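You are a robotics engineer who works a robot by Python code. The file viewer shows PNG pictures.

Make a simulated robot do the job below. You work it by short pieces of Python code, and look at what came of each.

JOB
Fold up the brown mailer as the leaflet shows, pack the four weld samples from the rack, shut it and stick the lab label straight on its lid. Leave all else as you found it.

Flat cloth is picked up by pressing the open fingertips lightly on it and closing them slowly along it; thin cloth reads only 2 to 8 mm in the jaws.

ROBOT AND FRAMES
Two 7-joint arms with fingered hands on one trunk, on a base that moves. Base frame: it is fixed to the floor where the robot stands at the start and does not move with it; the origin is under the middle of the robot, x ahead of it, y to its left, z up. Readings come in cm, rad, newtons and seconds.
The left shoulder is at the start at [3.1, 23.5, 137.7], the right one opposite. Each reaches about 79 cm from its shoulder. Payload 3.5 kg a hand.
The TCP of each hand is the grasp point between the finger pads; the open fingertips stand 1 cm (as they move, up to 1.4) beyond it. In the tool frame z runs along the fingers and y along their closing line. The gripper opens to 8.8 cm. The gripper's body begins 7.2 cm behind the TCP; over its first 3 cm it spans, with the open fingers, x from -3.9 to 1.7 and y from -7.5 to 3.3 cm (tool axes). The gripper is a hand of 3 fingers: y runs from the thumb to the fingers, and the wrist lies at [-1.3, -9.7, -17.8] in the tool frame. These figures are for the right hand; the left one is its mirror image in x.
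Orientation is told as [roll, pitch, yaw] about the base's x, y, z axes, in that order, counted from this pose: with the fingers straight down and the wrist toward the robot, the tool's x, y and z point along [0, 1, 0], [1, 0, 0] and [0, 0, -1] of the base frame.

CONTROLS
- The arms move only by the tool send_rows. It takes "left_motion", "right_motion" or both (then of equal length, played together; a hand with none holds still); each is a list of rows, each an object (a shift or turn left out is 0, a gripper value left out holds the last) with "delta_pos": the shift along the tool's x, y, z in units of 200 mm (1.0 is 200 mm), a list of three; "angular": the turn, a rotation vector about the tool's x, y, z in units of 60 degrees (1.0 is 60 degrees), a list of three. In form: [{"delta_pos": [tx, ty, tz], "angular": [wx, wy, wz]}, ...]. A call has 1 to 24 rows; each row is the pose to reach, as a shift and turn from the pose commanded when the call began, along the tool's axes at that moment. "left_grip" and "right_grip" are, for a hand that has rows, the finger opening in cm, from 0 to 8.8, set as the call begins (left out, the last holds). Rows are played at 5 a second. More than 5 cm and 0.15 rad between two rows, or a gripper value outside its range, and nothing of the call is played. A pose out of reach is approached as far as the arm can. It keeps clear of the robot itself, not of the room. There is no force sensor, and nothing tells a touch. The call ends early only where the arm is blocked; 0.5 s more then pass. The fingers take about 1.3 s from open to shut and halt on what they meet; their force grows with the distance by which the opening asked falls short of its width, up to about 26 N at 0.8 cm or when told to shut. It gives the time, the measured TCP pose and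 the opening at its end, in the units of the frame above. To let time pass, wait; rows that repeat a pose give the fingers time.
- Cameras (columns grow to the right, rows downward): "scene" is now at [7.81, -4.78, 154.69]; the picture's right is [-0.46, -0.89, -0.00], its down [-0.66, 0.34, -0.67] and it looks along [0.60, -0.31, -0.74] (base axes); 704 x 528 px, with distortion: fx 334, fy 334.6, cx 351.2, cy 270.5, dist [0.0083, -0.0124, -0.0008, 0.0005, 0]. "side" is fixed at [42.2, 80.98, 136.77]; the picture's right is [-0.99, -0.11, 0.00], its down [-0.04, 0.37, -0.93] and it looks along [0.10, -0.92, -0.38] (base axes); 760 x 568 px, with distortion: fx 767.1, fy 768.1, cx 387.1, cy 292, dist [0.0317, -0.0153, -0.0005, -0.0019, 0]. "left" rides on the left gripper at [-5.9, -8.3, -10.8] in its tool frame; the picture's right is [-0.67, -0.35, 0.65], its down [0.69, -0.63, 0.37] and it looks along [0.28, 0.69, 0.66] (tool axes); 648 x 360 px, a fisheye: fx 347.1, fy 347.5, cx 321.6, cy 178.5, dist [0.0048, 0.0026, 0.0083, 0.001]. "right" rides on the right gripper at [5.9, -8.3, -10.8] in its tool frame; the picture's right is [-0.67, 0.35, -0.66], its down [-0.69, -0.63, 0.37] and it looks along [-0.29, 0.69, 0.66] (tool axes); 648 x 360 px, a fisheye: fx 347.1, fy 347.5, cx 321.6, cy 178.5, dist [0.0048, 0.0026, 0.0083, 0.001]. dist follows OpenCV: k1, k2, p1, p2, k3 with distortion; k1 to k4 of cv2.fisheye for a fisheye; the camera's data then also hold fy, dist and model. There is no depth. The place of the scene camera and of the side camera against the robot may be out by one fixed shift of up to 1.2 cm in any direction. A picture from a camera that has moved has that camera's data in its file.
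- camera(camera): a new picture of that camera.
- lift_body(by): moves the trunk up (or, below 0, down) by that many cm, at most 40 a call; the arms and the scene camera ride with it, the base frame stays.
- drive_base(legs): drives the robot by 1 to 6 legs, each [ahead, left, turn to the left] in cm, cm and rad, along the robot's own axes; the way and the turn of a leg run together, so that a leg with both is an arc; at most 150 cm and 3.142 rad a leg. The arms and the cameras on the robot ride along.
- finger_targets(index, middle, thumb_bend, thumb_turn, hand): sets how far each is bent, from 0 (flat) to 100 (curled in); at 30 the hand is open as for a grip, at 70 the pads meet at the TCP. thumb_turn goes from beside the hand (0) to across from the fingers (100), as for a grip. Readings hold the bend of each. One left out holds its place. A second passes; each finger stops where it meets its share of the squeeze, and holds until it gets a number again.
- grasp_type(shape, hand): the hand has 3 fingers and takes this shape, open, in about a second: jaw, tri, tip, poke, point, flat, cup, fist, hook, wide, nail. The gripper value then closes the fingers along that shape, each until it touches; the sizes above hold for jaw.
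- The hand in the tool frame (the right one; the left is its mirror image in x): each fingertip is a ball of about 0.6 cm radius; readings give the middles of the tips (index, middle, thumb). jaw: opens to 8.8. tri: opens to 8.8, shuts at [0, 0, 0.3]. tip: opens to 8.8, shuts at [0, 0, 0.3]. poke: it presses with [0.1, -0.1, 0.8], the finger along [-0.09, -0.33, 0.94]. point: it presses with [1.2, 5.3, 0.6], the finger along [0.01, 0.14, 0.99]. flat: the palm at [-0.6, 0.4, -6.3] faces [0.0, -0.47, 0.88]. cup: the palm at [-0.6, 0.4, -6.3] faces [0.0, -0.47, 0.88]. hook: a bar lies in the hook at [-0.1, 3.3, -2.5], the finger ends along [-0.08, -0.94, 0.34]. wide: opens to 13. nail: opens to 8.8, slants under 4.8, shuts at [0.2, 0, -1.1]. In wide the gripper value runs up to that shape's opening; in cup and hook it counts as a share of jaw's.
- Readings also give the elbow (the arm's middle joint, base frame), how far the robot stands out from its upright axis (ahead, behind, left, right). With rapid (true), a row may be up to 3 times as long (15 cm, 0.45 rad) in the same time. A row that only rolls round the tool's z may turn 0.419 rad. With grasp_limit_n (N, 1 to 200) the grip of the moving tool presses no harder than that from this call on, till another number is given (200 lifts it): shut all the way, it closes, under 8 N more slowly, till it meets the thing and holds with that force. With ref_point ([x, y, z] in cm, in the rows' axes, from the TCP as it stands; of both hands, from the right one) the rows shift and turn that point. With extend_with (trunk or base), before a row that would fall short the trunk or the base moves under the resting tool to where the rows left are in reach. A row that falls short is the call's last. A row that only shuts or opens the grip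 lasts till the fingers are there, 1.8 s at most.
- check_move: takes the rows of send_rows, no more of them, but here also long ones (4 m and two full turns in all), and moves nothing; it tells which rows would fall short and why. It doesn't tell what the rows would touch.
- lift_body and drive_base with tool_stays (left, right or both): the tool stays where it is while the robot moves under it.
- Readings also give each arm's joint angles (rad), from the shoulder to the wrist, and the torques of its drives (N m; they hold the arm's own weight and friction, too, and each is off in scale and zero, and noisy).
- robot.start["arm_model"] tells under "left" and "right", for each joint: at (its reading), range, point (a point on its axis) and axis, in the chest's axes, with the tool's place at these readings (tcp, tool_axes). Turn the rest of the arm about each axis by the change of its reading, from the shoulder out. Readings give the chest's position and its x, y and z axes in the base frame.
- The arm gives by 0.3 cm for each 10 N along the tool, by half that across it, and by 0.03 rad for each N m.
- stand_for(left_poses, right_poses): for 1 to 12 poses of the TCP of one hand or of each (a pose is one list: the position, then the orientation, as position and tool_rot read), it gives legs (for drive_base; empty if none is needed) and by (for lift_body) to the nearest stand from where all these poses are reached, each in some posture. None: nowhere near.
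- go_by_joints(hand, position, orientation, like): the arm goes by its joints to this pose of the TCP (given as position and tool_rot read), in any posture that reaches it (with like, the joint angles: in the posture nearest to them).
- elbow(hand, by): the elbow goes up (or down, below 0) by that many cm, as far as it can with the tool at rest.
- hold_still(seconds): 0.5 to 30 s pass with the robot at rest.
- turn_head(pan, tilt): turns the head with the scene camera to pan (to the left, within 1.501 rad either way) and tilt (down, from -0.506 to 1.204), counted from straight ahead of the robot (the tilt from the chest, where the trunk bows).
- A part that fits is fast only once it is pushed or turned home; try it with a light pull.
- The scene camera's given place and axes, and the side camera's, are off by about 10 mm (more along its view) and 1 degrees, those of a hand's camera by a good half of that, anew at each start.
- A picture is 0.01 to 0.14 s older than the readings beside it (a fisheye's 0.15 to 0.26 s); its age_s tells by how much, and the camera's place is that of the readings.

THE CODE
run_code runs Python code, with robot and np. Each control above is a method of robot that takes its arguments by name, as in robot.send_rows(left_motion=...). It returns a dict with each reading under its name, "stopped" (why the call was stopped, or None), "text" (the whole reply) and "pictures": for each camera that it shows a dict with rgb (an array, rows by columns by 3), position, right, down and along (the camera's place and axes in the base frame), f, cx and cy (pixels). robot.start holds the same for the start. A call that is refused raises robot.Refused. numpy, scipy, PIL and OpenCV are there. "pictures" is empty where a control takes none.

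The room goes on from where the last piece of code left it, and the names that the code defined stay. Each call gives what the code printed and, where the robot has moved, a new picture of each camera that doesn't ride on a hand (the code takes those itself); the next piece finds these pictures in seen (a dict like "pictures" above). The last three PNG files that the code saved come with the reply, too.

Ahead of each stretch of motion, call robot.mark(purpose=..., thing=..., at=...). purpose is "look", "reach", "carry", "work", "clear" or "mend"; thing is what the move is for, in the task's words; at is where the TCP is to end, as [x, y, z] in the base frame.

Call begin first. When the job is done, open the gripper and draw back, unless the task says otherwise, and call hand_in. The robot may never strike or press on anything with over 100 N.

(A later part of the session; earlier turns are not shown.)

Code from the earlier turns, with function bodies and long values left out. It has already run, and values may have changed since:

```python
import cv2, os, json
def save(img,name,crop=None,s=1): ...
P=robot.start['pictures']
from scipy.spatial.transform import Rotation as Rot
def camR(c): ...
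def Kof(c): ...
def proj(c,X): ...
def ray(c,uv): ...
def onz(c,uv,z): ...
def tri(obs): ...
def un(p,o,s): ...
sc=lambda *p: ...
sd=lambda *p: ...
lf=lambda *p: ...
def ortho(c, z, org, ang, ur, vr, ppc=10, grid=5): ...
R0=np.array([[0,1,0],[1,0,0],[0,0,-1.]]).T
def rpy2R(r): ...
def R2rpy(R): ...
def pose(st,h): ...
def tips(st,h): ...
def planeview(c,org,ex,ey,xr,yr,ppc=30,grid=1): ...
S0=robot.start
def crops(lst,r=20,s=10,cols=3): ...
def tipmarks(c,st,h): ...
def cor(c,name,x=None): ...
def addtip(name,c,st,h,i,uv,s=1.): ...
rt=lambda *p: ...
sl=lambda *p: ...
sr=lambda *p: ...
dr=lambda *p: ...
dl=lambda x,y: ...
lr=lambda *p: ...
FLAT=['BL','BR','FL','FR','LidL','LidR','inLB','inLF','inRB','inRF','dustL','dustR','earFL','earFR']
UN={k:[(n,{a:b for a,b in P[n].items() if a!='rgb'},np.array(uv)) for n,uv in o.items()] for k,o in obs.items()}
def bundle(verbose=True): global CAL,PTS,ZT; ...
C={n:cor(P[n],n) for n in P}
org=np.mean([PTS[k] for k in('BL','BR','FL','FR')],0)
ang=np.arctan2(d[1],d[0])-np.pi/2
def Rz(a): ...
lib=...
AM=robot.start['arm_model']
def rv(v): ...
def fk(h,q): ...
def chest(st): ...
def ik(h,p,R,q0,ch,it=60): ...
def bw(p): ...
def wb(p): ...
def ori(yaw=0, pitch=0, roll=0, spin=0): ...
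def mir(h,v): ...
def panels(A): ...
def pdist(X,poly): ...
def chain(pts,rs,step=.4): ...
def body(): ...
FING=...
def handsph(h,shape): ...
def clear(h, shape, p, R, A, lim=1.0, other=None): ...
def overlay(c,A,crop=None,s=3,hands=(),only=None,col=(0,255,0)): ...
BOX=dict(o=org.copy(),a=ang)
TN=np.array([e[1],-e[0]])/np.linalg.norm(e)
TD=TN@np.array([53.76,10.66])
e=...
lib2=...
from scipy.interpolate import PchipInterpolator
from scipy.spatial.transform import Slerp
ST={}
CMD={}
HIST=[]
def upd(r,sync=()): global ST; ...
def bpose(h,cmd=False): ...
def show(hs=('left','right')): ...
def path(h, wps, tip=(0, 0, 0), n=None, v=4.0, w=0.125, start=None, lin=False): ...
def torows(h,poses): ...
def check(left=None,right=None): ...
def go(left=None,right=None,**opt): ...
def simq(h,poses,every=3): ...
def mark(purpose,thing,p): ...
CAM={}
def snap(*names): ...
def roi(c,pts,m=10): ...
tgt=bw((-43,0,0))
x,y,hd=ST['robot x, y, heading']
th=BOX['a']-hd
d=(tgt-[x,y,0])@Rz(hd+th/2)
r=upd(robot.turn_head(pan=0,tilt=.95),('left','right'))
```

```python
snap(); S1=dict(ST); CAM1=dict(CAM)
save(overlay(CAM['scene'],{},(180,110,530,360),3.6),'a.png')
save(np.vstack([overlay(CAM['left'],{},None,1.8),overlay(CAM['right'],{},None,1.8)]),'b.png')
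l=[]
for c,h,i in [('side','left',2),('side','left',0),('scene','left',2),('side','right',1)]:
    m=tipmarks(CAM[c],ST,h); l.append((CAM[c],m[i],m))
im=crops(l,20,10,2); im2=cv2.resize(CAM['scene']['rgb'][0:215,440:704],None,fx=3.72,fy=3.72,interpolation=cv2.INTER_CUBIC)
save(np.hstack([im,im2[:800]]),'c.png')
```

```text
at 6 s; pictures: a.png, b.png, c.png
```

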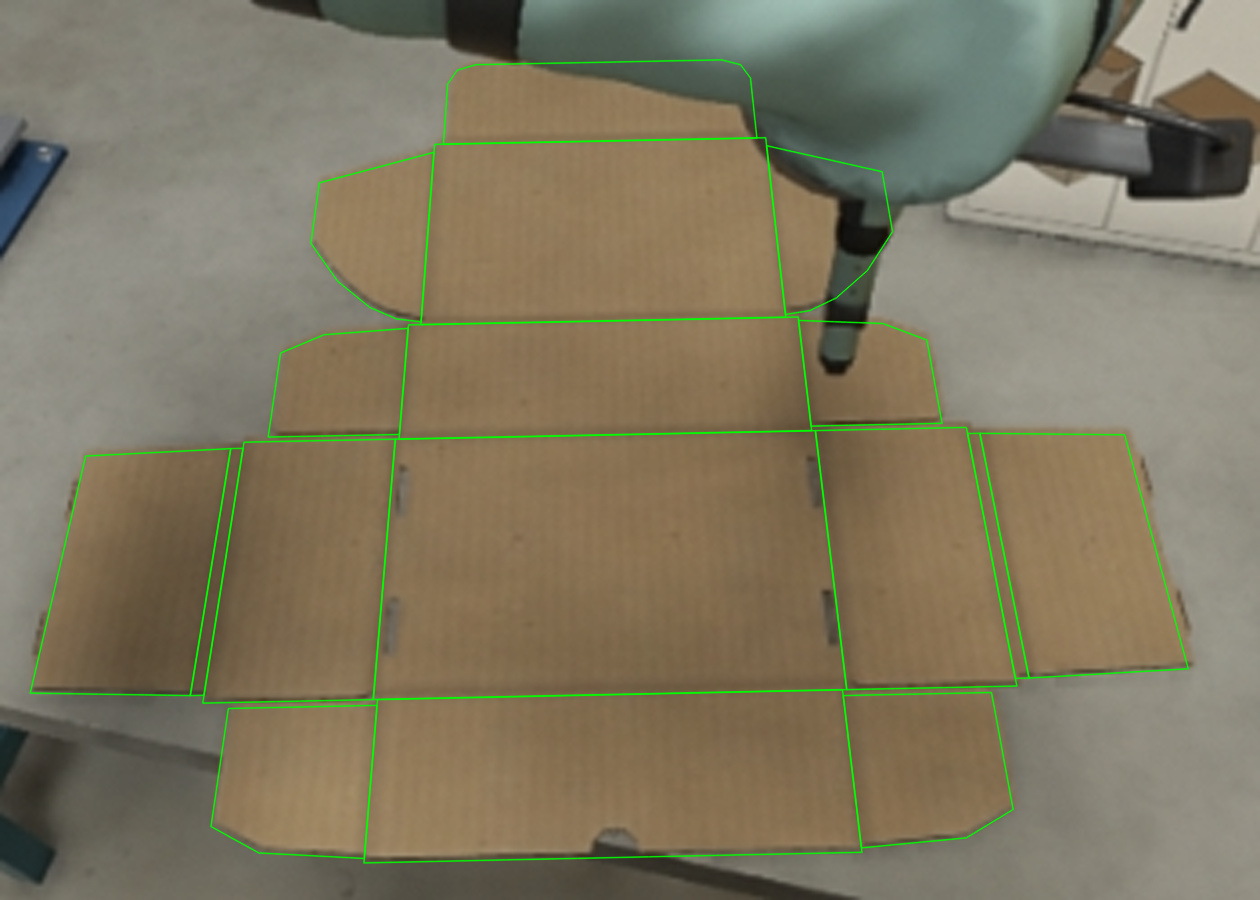

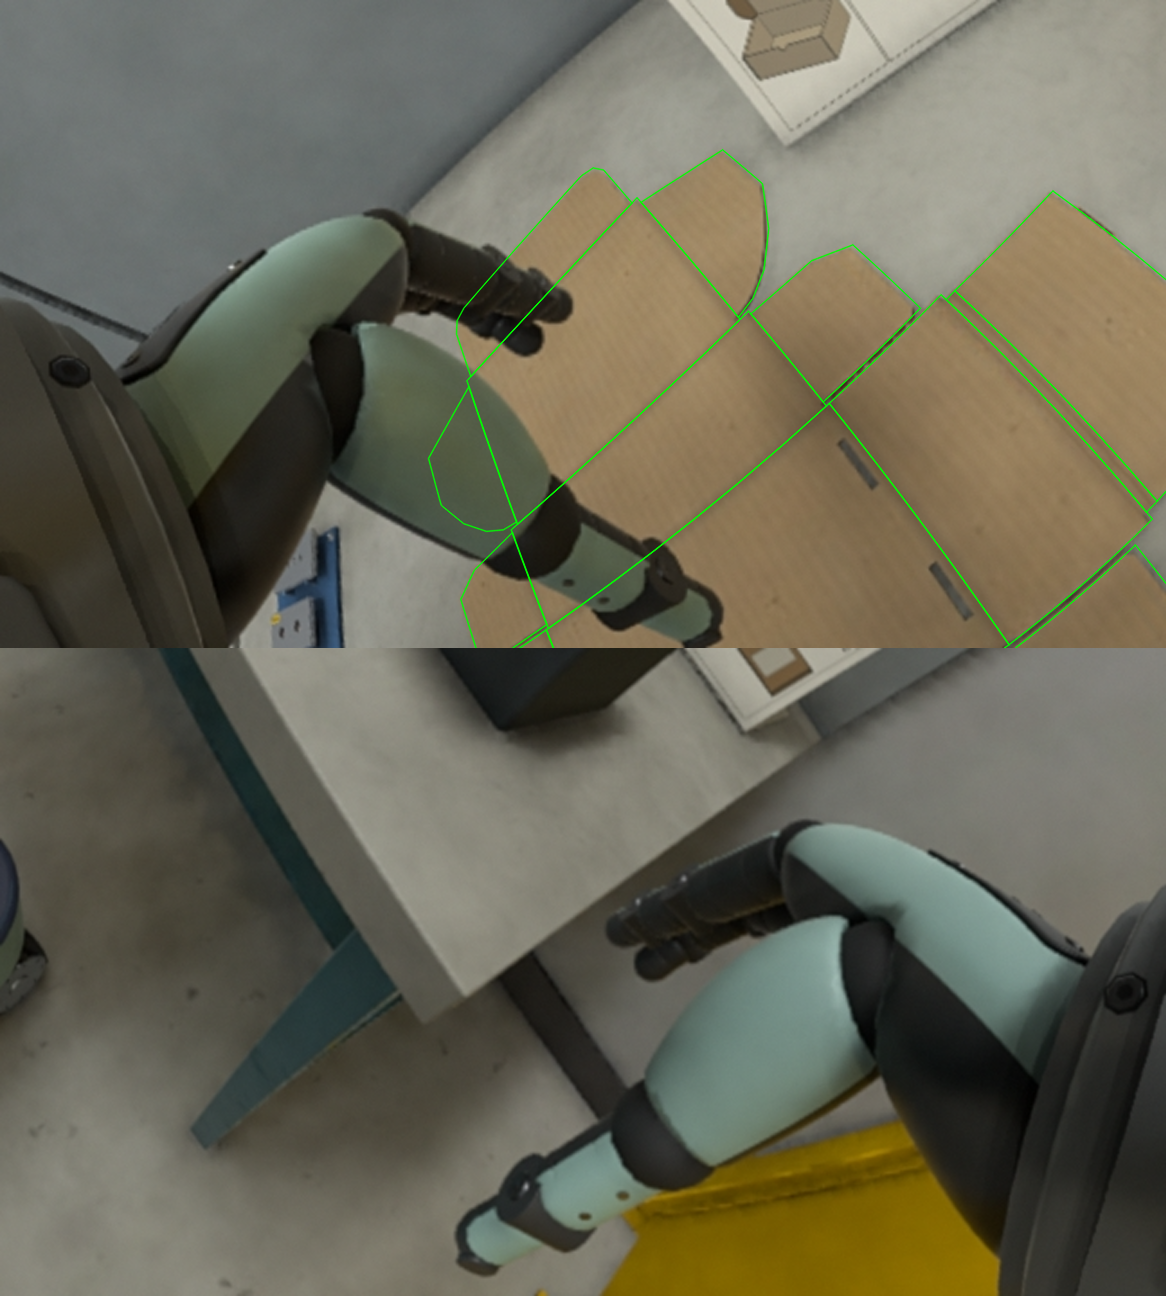

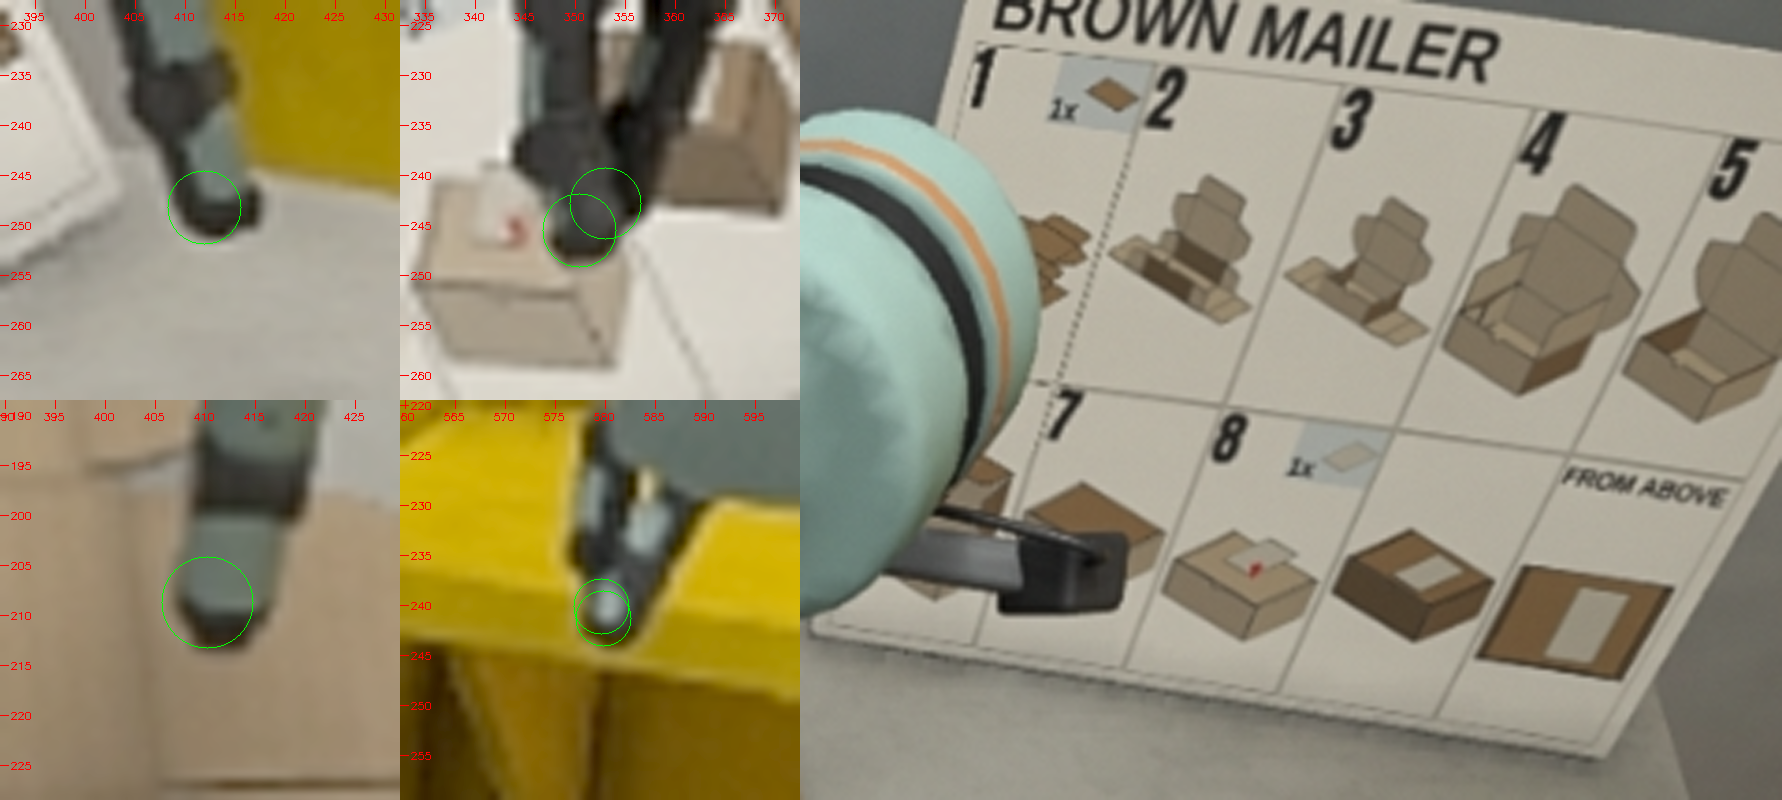

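```python
for n,h,i,uv in [('side','left',2,(412.9,247.4)),('side','left',1,(350.9,245.3)),('scene','left',2,(411.6,208.9)),('side','right',0,(580.5,241.2))]:
    addtip(n,CAM[n]['raw'],S1,h,i,uv,.5)
s2=lambda *p:un(p,(180,110),3.6); l2=lambda *p:un(p,(0,0),1.8)
for k,uv in dict(inLF=s2(30,690),inLB=s2(84,454),inRF=s2(1192,664),inRB=s2(1127,430),FL=s2(375,697),FR=s2(846,688),BL=s2(398,435),BR=s2(815,427),earFL=s2(211,824),earFR=s2(1015,807),leafl=s2(946,214),dustL=s2(319,180),bolt0=None).items():
    if uv: UN[k].append(('scene',CAM['scene']['raw'],np.array(uv)))
for k,uv in dict(inRB=l2(1054,190),dustR=l2(723,150),BR=l2(828,402),leafl=l2(786,146),FR=l2(1009,645)).items(): UN[k].append(('left',CAM['left']['raw'],np.array(uv)))
UN['tcorner'].append(('right',CAM['right']['raw'],np.array(l2(463,995-648))))
bundle()
org=np.mean([PTS[k] for k in('BL','BR','FL','FR')],0); d=PTS['inLB']+PTS['inLF']-PTS['inRB']-PTS['inRF']; ang=np.arctan2(d[1],d[0])-np.pi/2; print(org,ang,PTS['tcorner'],PTS['blk0'])
BOX=dict(o=org.copy(),a=ang)
mark('reach','brown mailer',(0,-5,1))
r=upd(robot.grasp_type(shape='point',hand='left')); r=upd(robot.grasp_type(shape='point',hand='right')); show()
snap()
save(np.vstack([overlay(CAM['left'],None,None,1.8),overlay(CAM['right'],None,None,1.8)]),'b.png')
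p,R=pose(ST,'left'); save(planeview(CAM['side'],p,R[:,1],R[:,2],(-10,9),(-14,3),50,1),'a.png')
```

```text
scene [ 0.2   0.5  -0.02] [0.49 0.31 1.1 ]
side [ 1.39 -0.59 -0.08] [ 0.28 -0.36  0.01]
left [-0.48 -0.16 -0.51] [-0.11  0.4   0.33]
right [-0.33  0.61 -0.07] [ 0.01 -0.4  -0.39]
ZT 80.31447101456877 0.06786756137570704 [0.08 0.08 0.07]
{'k1side': [1.0, -0.9], 'k6scene': [1.2, 0.4], 'k7left': [2.9, 1.3], 'k8left': [1.5, 1.0], 'k9left': [-2.2, -2.0], 'k10right': [0.3, 1.3], 'k11right': [-1.3, -0.2], 'k12right': [2.8, -2.1], 'leaflright3': [-1.0, -0.2], 'leaflscene4': [-0.7, 1.2], 'leaflleft5': [0.6, -0.9], 'earFRscene1': [1.3, -0.4]}
[ 53.98 -26.74  80.32] -0.15224307821877403 [ 17.27 -76.94  79.87] [ 35.14 -61.56  80.31]
left point tcp [ 2.41 -8.28 18.39] err [ 0.01  0.   -0.05] 0.000 w 0.02 bend [29.0, 100.0, 99.0, 87.0]
   tips [[7.69, -9.43, 18.37], [1.85, -7.48, 23.22], [5.04, -9.77, 20.7]] tool [[-1.16, 5.28, 0.01], [0.8, -0.57, -4.82], [-1.5, 2.62, -2.31]] 
   q [1.805, 0.396, -1.442, 1.74, 1.602, -1.819, 2.351] elbow [-6.66 21.53 40.83]
right point tcp [-32.68 -56.96   6.54] err [ 0.    0.   -0.03] 0.000 w 0.0 bend [26.0, 98.0, 96.0, 56.0]
   tips [[-27.03, -55.82, 6.7], [-33.18, -57.81, 11.05], [-29.76, -55.29, 8.98]] tool [[1.13, 5.65, -0.16], [-0.85, -0.5, -4.51], [1.67, 2.92, -2.44]] 
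   q [-1.096, 0.698, 0.866, 1.995, 1.983, -1.019, -0.485] elbow [-64.75 -40.52  30.53]
at 10 s; pictures: scene, side, b.png, a.png
```

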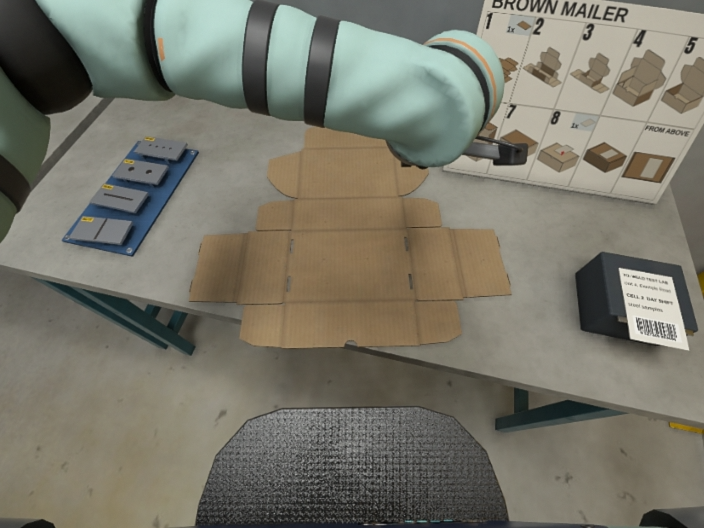

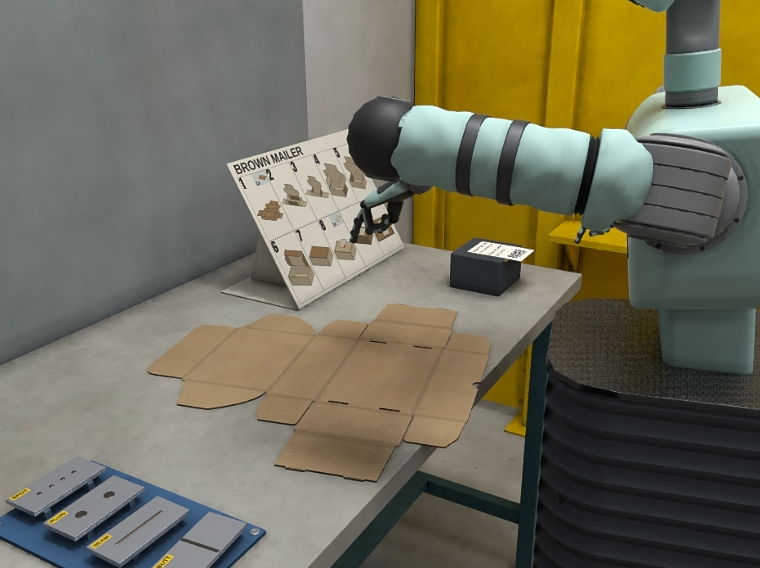

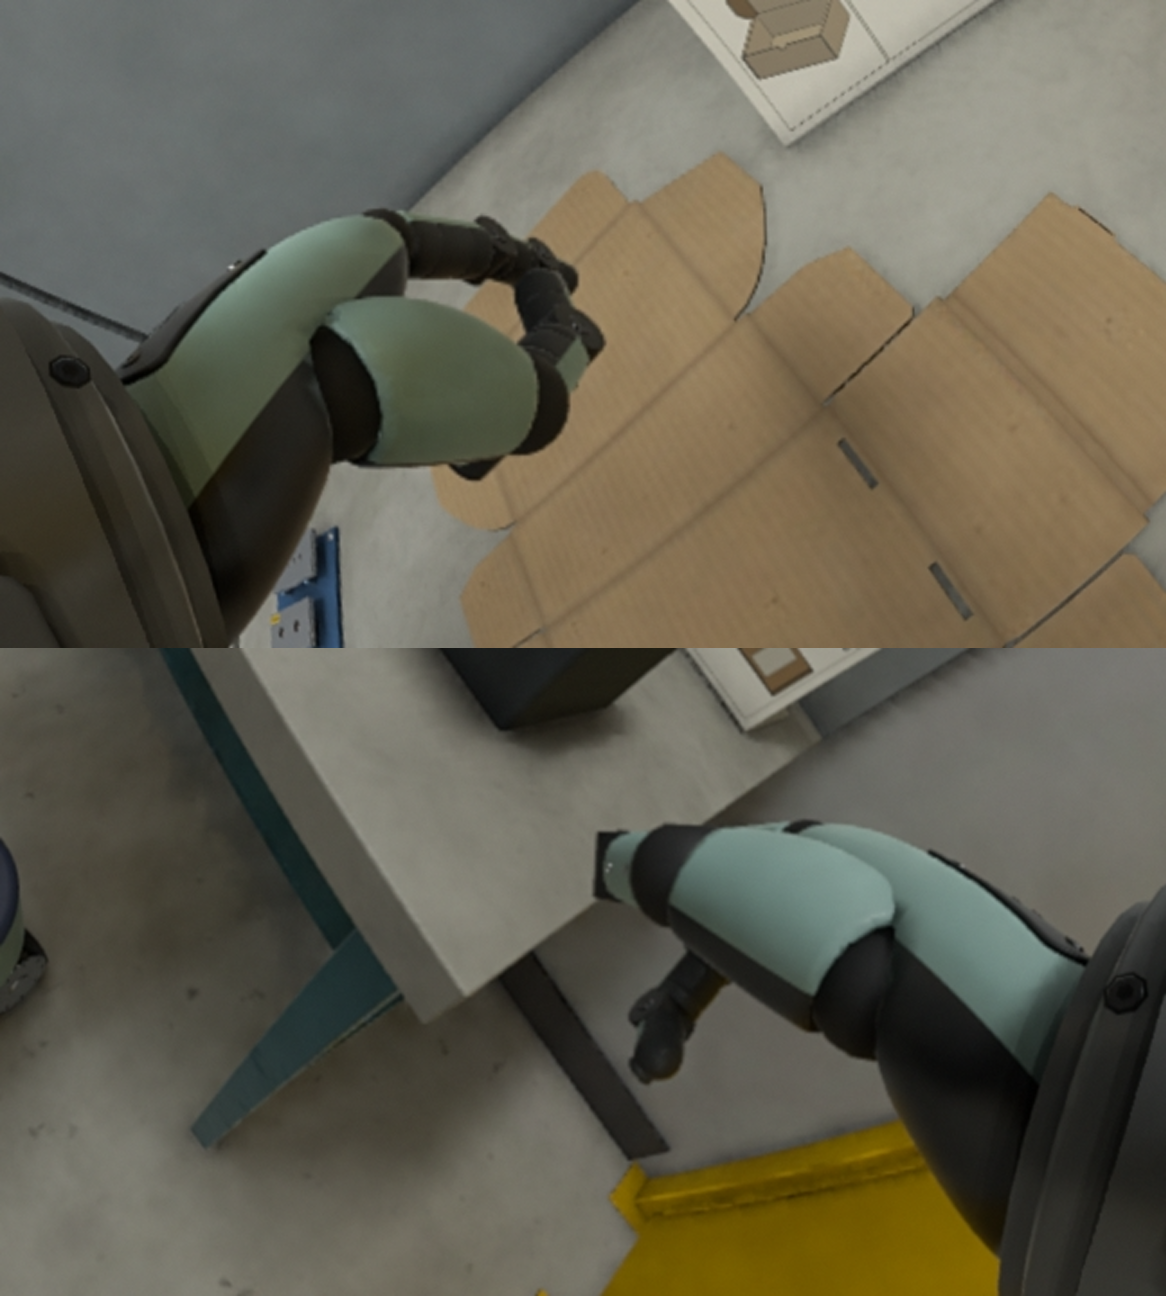

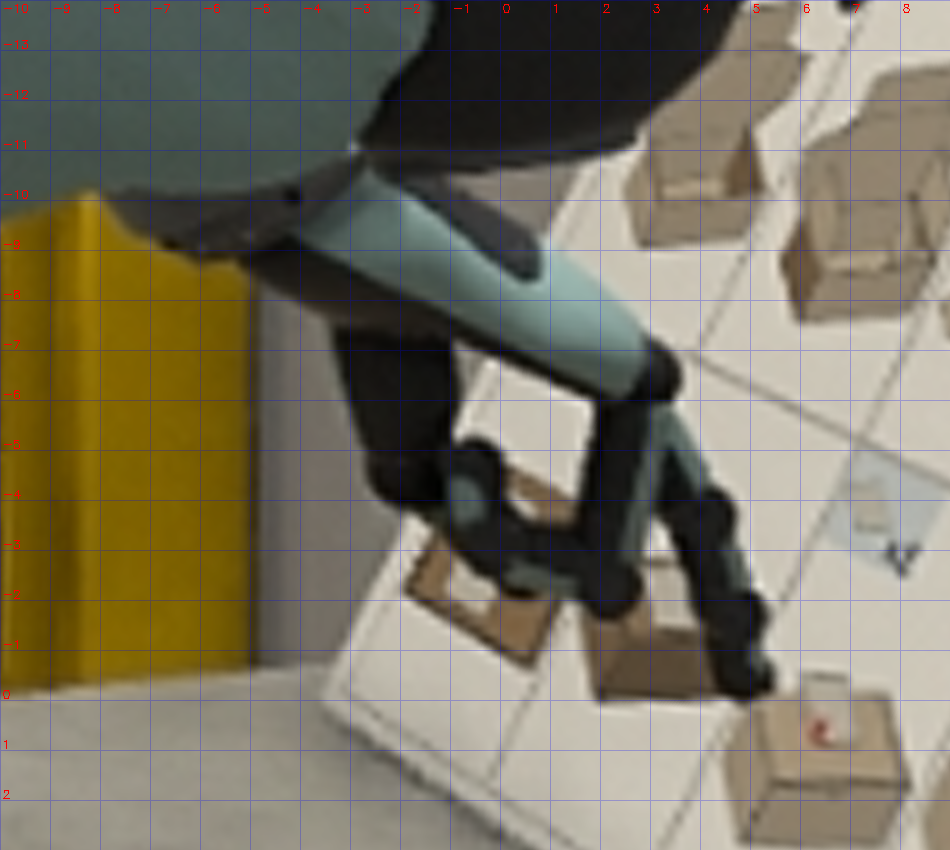

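```python
r=upd(robot.camera(camera='right')); snap('right','left'); print(ST['right_bend'],ST['left_bend'],ST['clock'])
g=lambda im,s:(255*(cv2.resize(im,None,fx=s,fy=s,interpolation=cv2.INTER_CUBIC)/255.)**.5).astype(np.uint8)
save(np.hstack([g(CAM['right']['rgb'][160:260,330:430],8),g(CAM['left']['rgb'][110:210,250:350],8)]),'a.png')
FING['point']=dict(index=[(1.1,2.3,-6.6),(1.15,4.2,-3.4),(1.16,5.05,-1.3),(1.16,5.28,0)],middle=[(-1.4,2.8,-6.7),(-1.1,2.1,-2.5),(-.9,-.2,-3.3),(-.8,-.57,-4.82)],thumb=[(.9,-2.2,-7.5),(1.5,-1.6,-4.3),(1.6,.6,-2.6),(1.5,2.62,-2.31)])
TIP={h:mir(h,(1.16,5.28,0.01)) for h in('left','right')}
def wallpt(th,s,v,off=.7,f=-1):
    t=np.radians(th); return np.array([f*(7.5+s*np.cos(t)+off*np.sin(t)),v,-.1+s*np.sin(t)-off*np.cos(t)])
RH=ori(65,-5); hold=np.array([1.0,2.0,.6])
pr=path('right',[((-22,-42,15),ori(20,0)),((-3,-8,10),ori(60,-5)),(hold+[0,0,1.6],RH,3)],TIP['right'])
pl=path('left',[((-8,8,16),ori(-20,-25)),((-19,13,5),ori(-42,-52)),((-17.5,12,-1.6),ori(-48,-62),3)],TIP['left'])
n=max(len(pr),len(pl)); print(len(pr),len(pl))
pr=path('right',[((-22,-42,15),ori(20,0)),((-3,-8,10),ori(60,-5)),(hold+[0,0,1.6],RH,3)],TIP['right'],n=n)
pl=path('left',[((-8,8,16),ori(-20,-25)),((-19,13,5),ori(-42,-52)),((-17.5,12,-1.6),ori(-48,-62),3)],TIP['left'],n=n)
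simq('left',pl); simq('right',pr); check(pl,pr)
for a,b in zip(pl,pr): print(clear('left','point',*a,{},1.5,('right','point')+b),clear('right','point',*b,{},1.5))
for th,yaw,pit in [(0,-48,-62),(15,-48,-58),(30,-48,-52),(50,-45,-46),(70,-42,-42),(90,-40,-42),(110,-40,-42),(125,-40,-42)]:
    R=ori(yaw,pit); p=wallpt(th,6.7,9.2)-R@TIP['left']
    print(th,clear('left','point',p,R,{'F':th},1.,('right','point',hold-RH@TIP['right'],RH)),clear('right','point',hold-RH@TIP['right'],RH,{'F':th},1.))
```

```text
[26.0, 98.0, 96.0, 56.0] [29.0, 100.0, 99.0, 87.0] 9.7
19 14
left 0 [ 1.79  0.49 -1.47  1.93  1.54 -1.83  2.43] e0.0 elb [-7. 24. 41.] wr [-10.  -4.  35.]
left 3 [ 1.72  0.72 -1.59  2.41  1.28 -1.93  2.64] e0.0 elb [-8. 32. 41.] wr [-17.   6.  32.]
left 4 [ 2.24  0.58 -2.13  2.49  1.04 -1.53  2.98] e0.5 elb [-11.  24.  54.] wr [-19.   9.  31.]
left 5 [ 2.22  0.56 -2.17  2.49  1.   -1.56  2.98] e2.9 elb [-10.  24.  53.] wr [-19.   9.  30.]
left 6 [ 2.14  0.56 -2.18  2.49  0.96 -1.65  2.98] e5.2 elb [-9. 24. 50.] wr [-20.  10.  28.]
left 7 [ 1.89  0.59 -2.14  2.49  0.9  -1.94  2.98] e7.1 elb [-7. 27. 43.] wr [-21.  11.  24.]
left 8 [ 1.44  0.72 -2.29  2.49  0.24 -2.26  2.98] e7.7 elb [-9. 35. 31.] wr [-26.  18.  16.]
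left 9 [ 1.37  0.8  -2.46  2.49 -0.12 -2.23  2.98] e6.7 elb [-11.  39.  30.] wr [-28.  22.  14.]
left 10 [ 1.3   0.82 -2.54  2.49 -0.26 -2.28  2.98] e5.0 elb [-12.  40.  29.] wr [-31.  24.  13.]
left 11 [ 1.19  0.92 -2.54  2.49 -0.51 -2.13  2.83] e2.9 elb [-15.  43.  28.] wr [-33.  26.  13.]
left 12 [ 1.12  0.99 -2.54  2.49 -0.67 -2.02  2.72] e0.5 elb [-17.  45.  27.] wr [-34.  27.  13.]
left 15 [ 0.96  0.93 -2.5   2.12 -0.96 -1.99  2.89] e0.0 elb [-19.  45.  23.] wr [-34.  30.   3.]
left 18 [ 0.48  0.97 -1.84  1.74 -1.57 -1.5   2.97] e0.8 elb [-29.  47.  17.] wr [-31.  30.  -6.]
right 0 [-1.13  0.71  0.92  2.09  2.02 -1.07 -0.45] e0.0 elb [-65. -41.  32.] wr [-41. -56.  27.]
right 3 [-1.12  0.78  1.05  2.37  2.08 -1.21 -0.25] e0.0 elb [-64. -42.  33.] wr [-36. -50.  33.]
right 6 [-1.12  1.14  0.91  2.49  1.9  -0.92 -0.14] e0.8 elb [-57. -49.  37.] wr [-29. -44.  32.]
right 7 [-1.12  1.35  0.85  2.49  1.8  -0.75 -0.06] e1.2 elb [-51. -52.  39.] wr [-26. -42.  31.]
right 8 [-1.12  1.59  0.81  2.49  1.62 -0.59  0.11] e1.1 elb [-45. -53.  42.] wr [-23. -38.  31.]
right 9 [-1.12  1.82  0.8   2.49  1.3  -0.46  0.43] e0.4 elb [-38. -53.  44.] wr [-20. -35.  30.]
right 12 [-1.13  2.42  0.82  2.29  0.59 -0.24  1.22] e0.0 elb [-22. -45.  47.] wr [-12. -27.  28.]
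right 13 [-1.13  2.55  0.82  2.2   0.38 -0.17  1.42] e0.4 elb [-20. -43.  48.] wr [-10. -25.  27.]
right 14 [-1.13  2.55  0.85  2.19  0.4  -0.14  1.36] e3.0 elb [-20. -42.  48.] wr [-10. -24.  28.]
right 15 [-1.13  2.55  0.86  2.19  0.3  -0.13  1.45] e5.9 elb [-20. -42.  48.] wr [-10. -24.  28.]
right 16 [-1.13  2.55  0.86  2.19  0.14 -0.13  1.59] e8.8 elb [-20. -42.  48.] wr [-10. -24.  28.]
right 17 [-1.13  2.55  0.86  2.26  0.01 -0.27  1.77] e12.0 elb [-20. -42.  48.] wr [ -8. -25.  28.]
right 18 [-1.13  2.55  0.84  2.26 -0.15 -0.27  1.91] e14.9 elb [-20. -42.  48.] wr [ -8. -25.  28.]
check n=19: left hand would fall short: row 6, 7, 8, 9, 10, 11, 12, 13, 14, 15, 16, 17, 18, 19 (row 6: joint 4, 7 at its end (1 is at the shoulder); short by 2.8 cm and 0.07 rad; another posture of the arm reaches the last pose; with extend_with the robot looks for a place from which the rows are in reach)
right hand would fall short: row 7, 8, 9, 10, 11, 12, 15, 16, 17, 18, 19 (row 7: joint 1, 4 at its end (1 is at the shoulder); short by 2.1 cm and 0.035 rad; another posture of the arm reaches the last pose; with extend_with the robot looks for a place from which the rows are in reach)
left fingertips at the last pose, as now bent (base frame): [[38.3, -12.1, 78.9], [36.2, -5.1, 75.9], [36.3, -9.5, 77
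[] []
[] []
[] []
[] []
[] []
[] []
[] []
[] []
[] []
[] []
[] []
[] []
[] []
[] []
[] []
[] []
[] []
[] []
[] []
0 ['index-F -0.5', 'index-eFL -0.2', 'index-table 0.7', 'middle-eFL 0.7'] ['index-base 0.0', 'index-table 0.2']
15 ['index-F -0.3', 'index-eFL -0.0', 'middle-eFL 0.8'] ['index-base 0.0', 'index-table 0.2']
30 ['index-F -0.2', 'index-eFL 0.2', 'middle-eFL 0.7'] ['index-base 0.0', 'index-table 0.2']
50 ['index-F -0.0', 'index-eFL 0.5'] ['index-base 0.0', 'index-table 0.2']
70 ['index-F 0.0', 'index-eFL 0.8'] ['index-base 0.0', 'index-table 0.2']
90 ['index-F 0.0'] ['index-base 0.0', 'index-table 0.2']
110 ['index-F 0.0'] ['index-base 0.0', 'index-table 0.2']
125 ['index-F 0.0'] ['index-base 0.0', 'index-table 0.2', 'thumb-F -0.5']
at 10 s; pictures: scene, side, a.png
```

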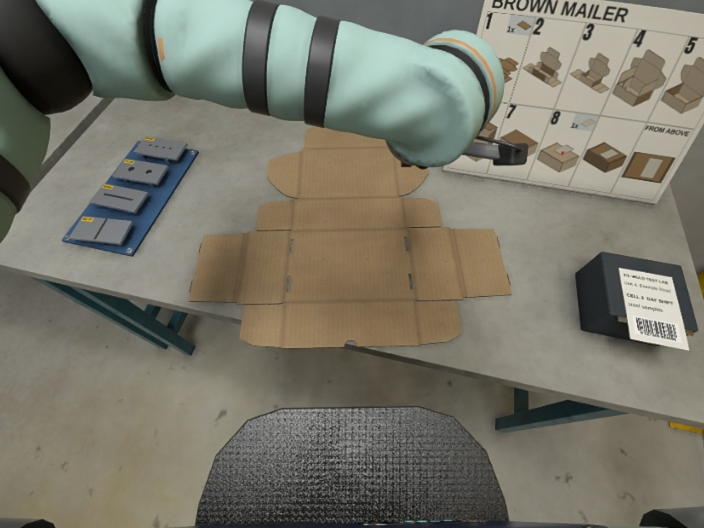

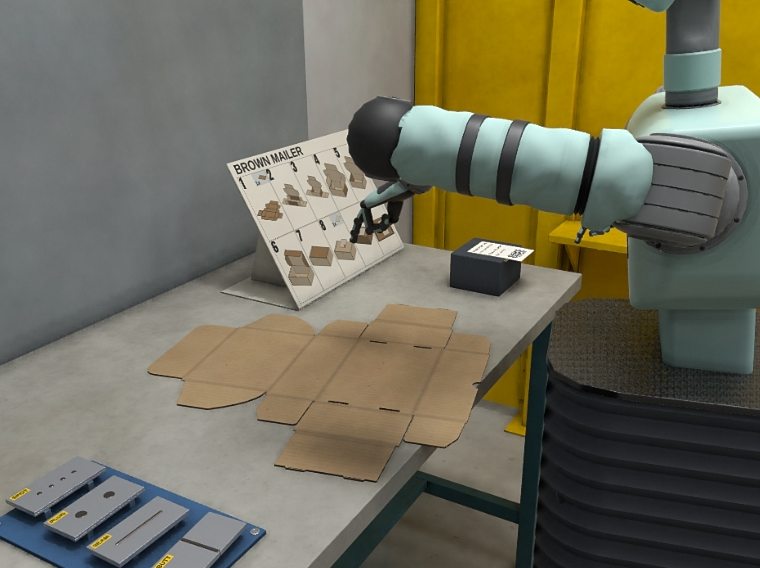

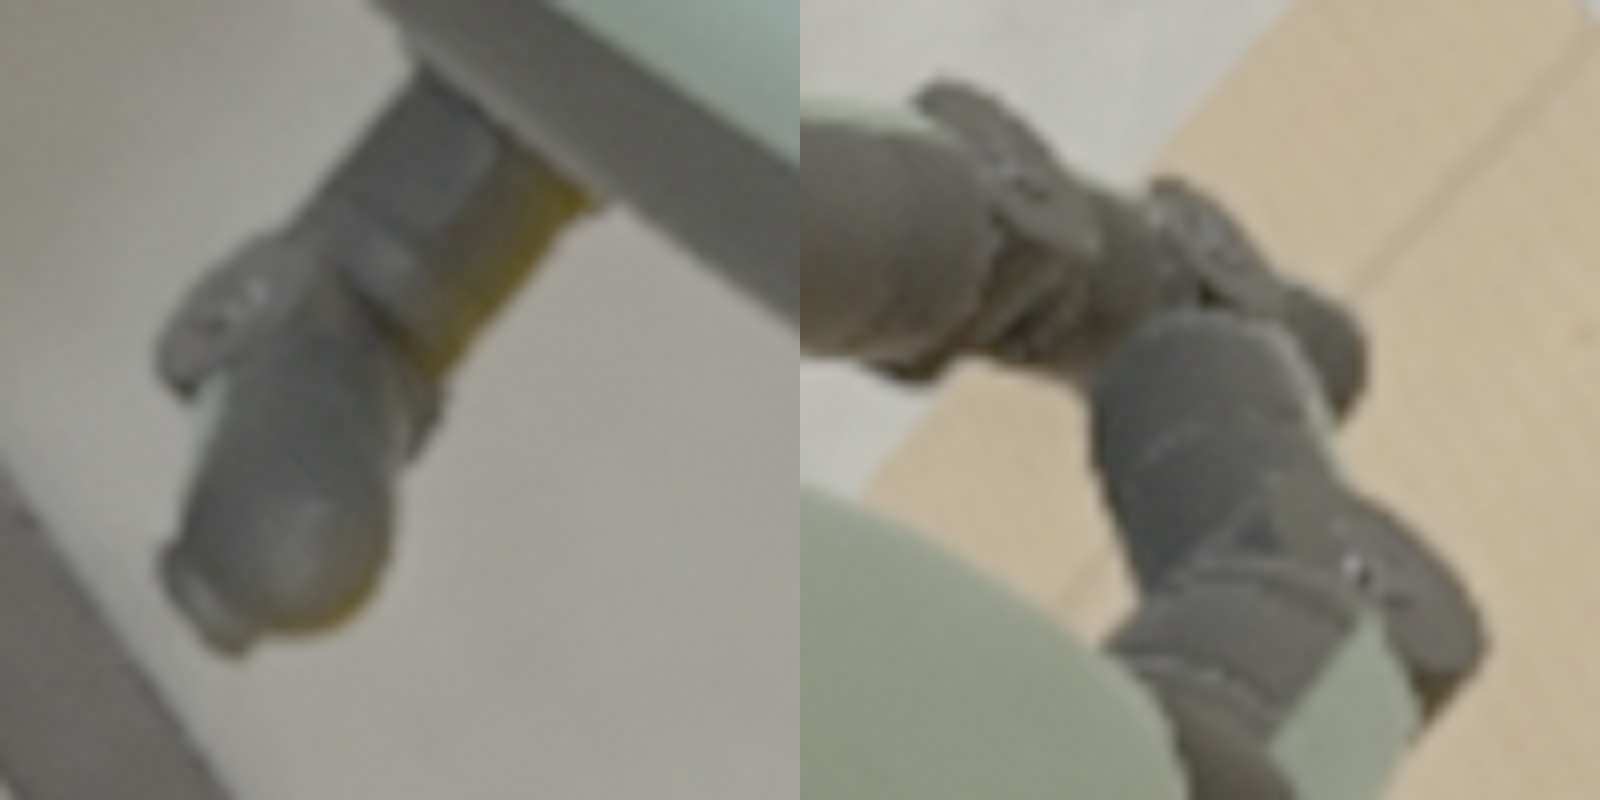

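```python
r=upd(robot.finger_targets(index=0,hand='left')); r=upd(robot.finger_targets(index=0,hand='right')); show()
snap()
save(np.vstack([overlay(CAM['left'],None,None,1.5),overlay(CAM['right'],None,None,1.5)]),'b.png')
p,R=pose(ST,'left'); save(planeview(CAM['side'],p-R[:,0]*1.1,R[:,1],R[:,2],(-8,12),(-13,2),50,1),'a.png')
```

```text
left fingers tcp [ 2.14 -8.34 18.56] err [-0.26 -0.06  0.12] 0.000 w 4.0 bend [0.0, 100.0, 99.0, 87.0]
   tips [[10.18, -9.37, 20.57], [1.58, -7.54, 23.39], [4.77, -9.84, 20.87]] tool [[-1.05, 8.04, -2.02], [0.8, -0.57, -4.82], [-1.5, 2.62, -2.31]] 
   q [1.808, 0.4, -1.442, 1.747, 1.607, -1.82, 2.354] elbow [-6.79 21.59 41.42]
right fingers tcp [-32.92 -56.88   6.69] err [-0.23  0.08  0.12] 0.000 w 4.0 bend [0.0, 100.0, 99.0, 87.0]
   tips [[-24.84, -55.91, 8.74], [-33.51, -57.68, 11.48], [-30.36, -55.45, 8.97]] tool [[0.97, 8.07, -2.05], [-0.8, -0.6, -4.79], [1.43, 2.55, -2.28]] 
   q [-1.1, 0.696, 0.871, 1.997, 1.988, -1.023, -0.487] elbow [-64.97 -40.42  30.7 ]
at 13 s; pictures: scene, side, b.png, a.png
```

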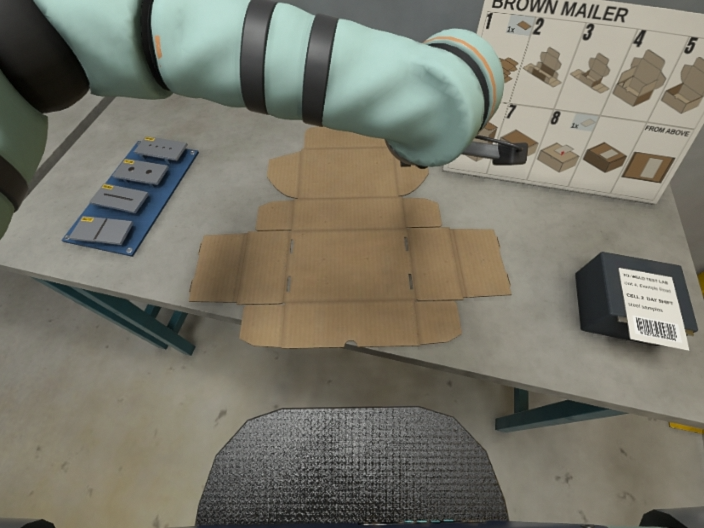

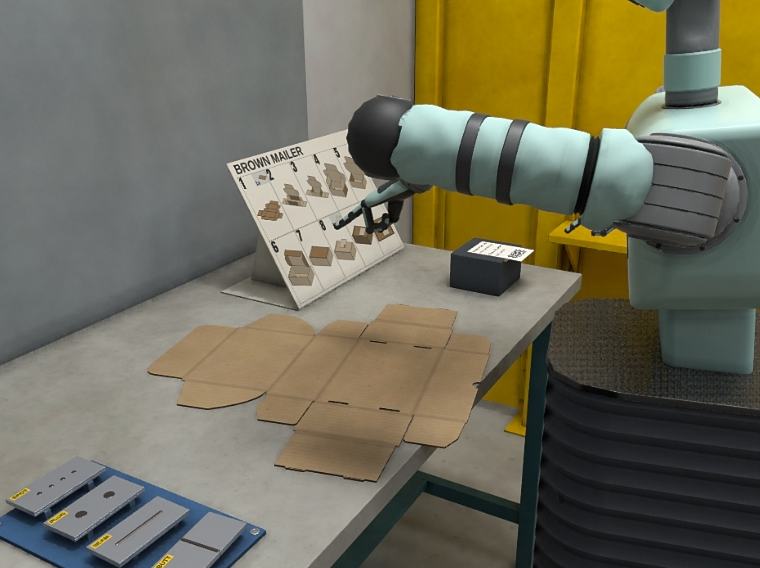

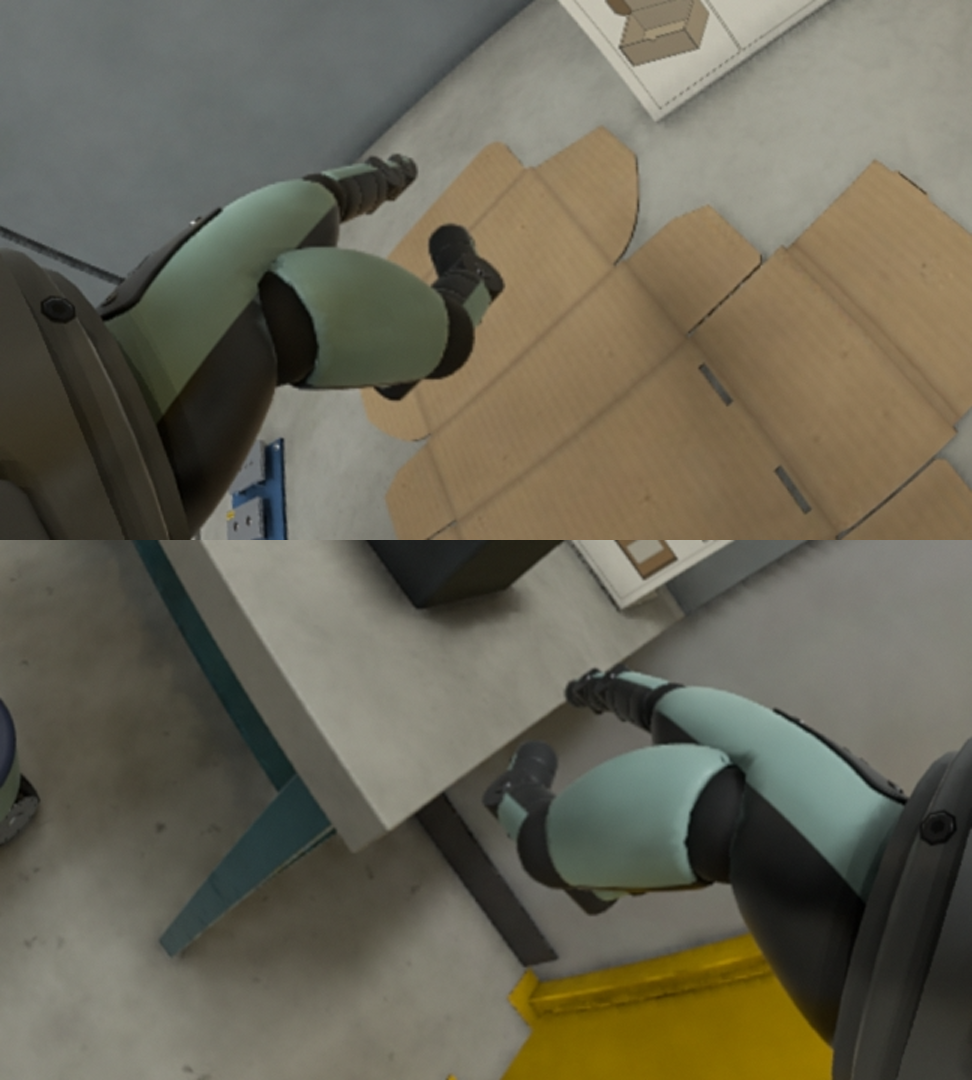

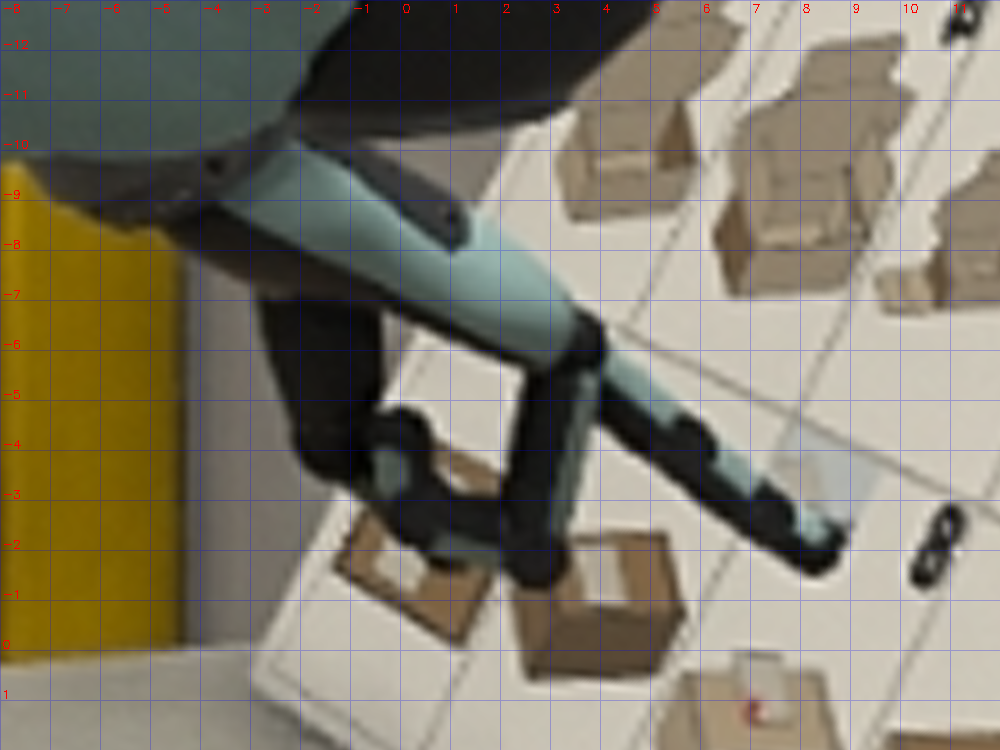

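```python
print(ST['chest position'],ST['chest axes'])
upd({},('left','right'))
FING['long']=dict(FING['point'],index=[(1.1,2.5,-6.4),(1.05,5.4,-4.1),(1.0,7.0,-2.85),(1.0,8.05,-2.03)],middle=[(-1.4,2.8,-6.5),(-1.1,2.1,-2.3),(-.9,-.2,-3.3),(-.8,-.57,-4.82)])
TIP={h:np.array(ST[h+'_fingertips'][0]) for h in('left','right')}
FD=np.array([0,.79,.613]); FD/=np.linalg.norm(FD)
def fo(yaw,beta,spin=0): return ori(yaw,beta-37.8)@rv(FD*np.radians(spin))
def ikbest(h,p,R,n=14,qs=None):
    ch=chest(ST); rg=np.array(AM[h]['range']); out=[]; rs=np.random.RandomState(0); s=1 if h=='left' else -1
    for i in range(n):
        q0=np.array([.7,.7,-.9*s,1.5,0,0,0])+rs.randn(7)*[.3,.3,.4,.2,1.3,1.2,1.3]
        q,e,pts=ik(h,bw(p),Rz(BOX['a'])@R,np.clip(q0,rg[:,0]+.1,rg[:,1]-.1),ch,80)
        if e<.1: out.append((np.minimum(q-rg[:,0],rg[:,1]-q).min(),q,wb(pts[3])))
    return sorted(out,key=lambda x:-x[0])
RH=fo(75,70); hold=np.array([0,1.5,.6])
for h,t,R in[('right',hold,RH),('left',wallpt(0,6.7,9.2),fo(-48,12)),('left',wallpt(125,6.7,9.2),fo(-45,40)),('left',(10,18.6,.4),fo(-90,90)),('left',(13,11,1.5),fo(-80,40))]:
    print(h,t)
    for m,q,el in ikbest(h,np.array(t)-R@TIP[h],R)[:5]: print('   %.2f'%m,q,el.round(0))
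```

```text
[11.7, -20.15, 116.24] [[0.9809, -0.1505, -0.1234], [0.1519, 0.9884, 0.0018], [0.1217, -0.0205, 0.9924]]
right [0.  1.5 0.6]
   0.19 [ 0.72  0.12 -0.47  1.66  1.6  -2.67  0.62] [-19. -23.  12.]
   0.05 [ 0.67  0.02 -0.37  1.66  1.58 -2.81  0.62] [-21. -21.  11.]
   0.02 [ 0.59 -0.38 -0.01  1.65  1.59  2.84  0.76] [-25. -11.  11.]
   0.02 [ 0.59 -0.38 -0.01  1.65  0.99 -2.83  0.16] [-25. -11.  11.]
   0.02 [ 0.59 -0.38 -0.01  1.65  1.   -2.84  0.17] [-25. -11.  11.]
left [-14.2   9.2  -0.8]
   0.35 [-0.45  0.57 -0.36  2.17  1.23 -0.55 -0.79] [-53.  39.  13.]
   0.34 [-0.42  0.66 -0.43  2.17  1.15 -0.45 -0.71] [-52.  41.  14.]
   0.34 [-0.33  0.81 -0.56  2.17  0.85 -0.28 -0.39] [-49.  45.  15.]
   0.34 [-0.27  0.89 -0.65  2.18  0.5  -0.22 -0.02] [-47.  46.  16.]
   0.33 [-0.25  0.92 -0.69  2.18  0.32 -0.2   0.17] [-46.  47.  17.]
left [-4.23  9.2   5.79]
   0.14 [ 0.07  0.15 -0.11  2.37  1.23 -2.16  0.36] [-37.  28.   6.]
   0.14 [ 0.08  0.25 -0.15  2.37  1.24 -2.08  0.41] [-37.  31.   6.]
   0.13 [ 0.35  0.95 -0.61  2.39  1.14 -1.44  0.75] [-29.  47.  18.]
   0.13 [ 0.07 -0.27  0.09  2.37  1.15 -2.43  0.11] [-38.  16.   6.]
   0.12 [ 0.4   1.   -0.68  2.39  1.11 -1.38  0.78] [-28.  48.  19.]
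left (10, 18.6, 0.4)
   0.61 [ 1.1   0.58 -0.83  1.23  1.67 -2.26 -0.08] [-11.  34.  24.]
   0.56 [ 1.71  0.68 -2.    1.24  2.15 -1.37 -0.34] [-7. 31. 39.]
   0.42 [ 1.01  0.47 -0.59  1.22  1.56 -2.45 -0.07] [-12.  32.  21.]
   0.32 [ 0.93 -0.08  0.28  1.22  1.66  2.54  0.49] [-15.  19.  16.]
   0.21 [ 0.92  0.26 -0.24  1.22  1.3  -2.66 -0.15] [-14.  27.  17.]
left (13, 11, 1.5)
   1.07 [ 1.01  0.75 -0.91  1.12 -1.79  1.27  1.69] [-14.  39.  24.]
   0.92 [ 0.83  0.52 -0.36  1.11  1.73 -1.66 -0.63] [-16.  35.  18.]
   0.91 [ 0.83  0.5  -0.34  1.11  1.72 -1.68 -0.63] [-16.  34.  17.]
   0.90 [ 0.94  0.7  -0.76  1.11  1.96 -1.37 -0.7 ] [-14.  38.  22.]
   0.86 [ 1.38  0.85 -1.7   1.12 -0.94  0.86  1.58] [-10.  38.  32.]
at 13 s; pictures: none, as the robot has not moved
```

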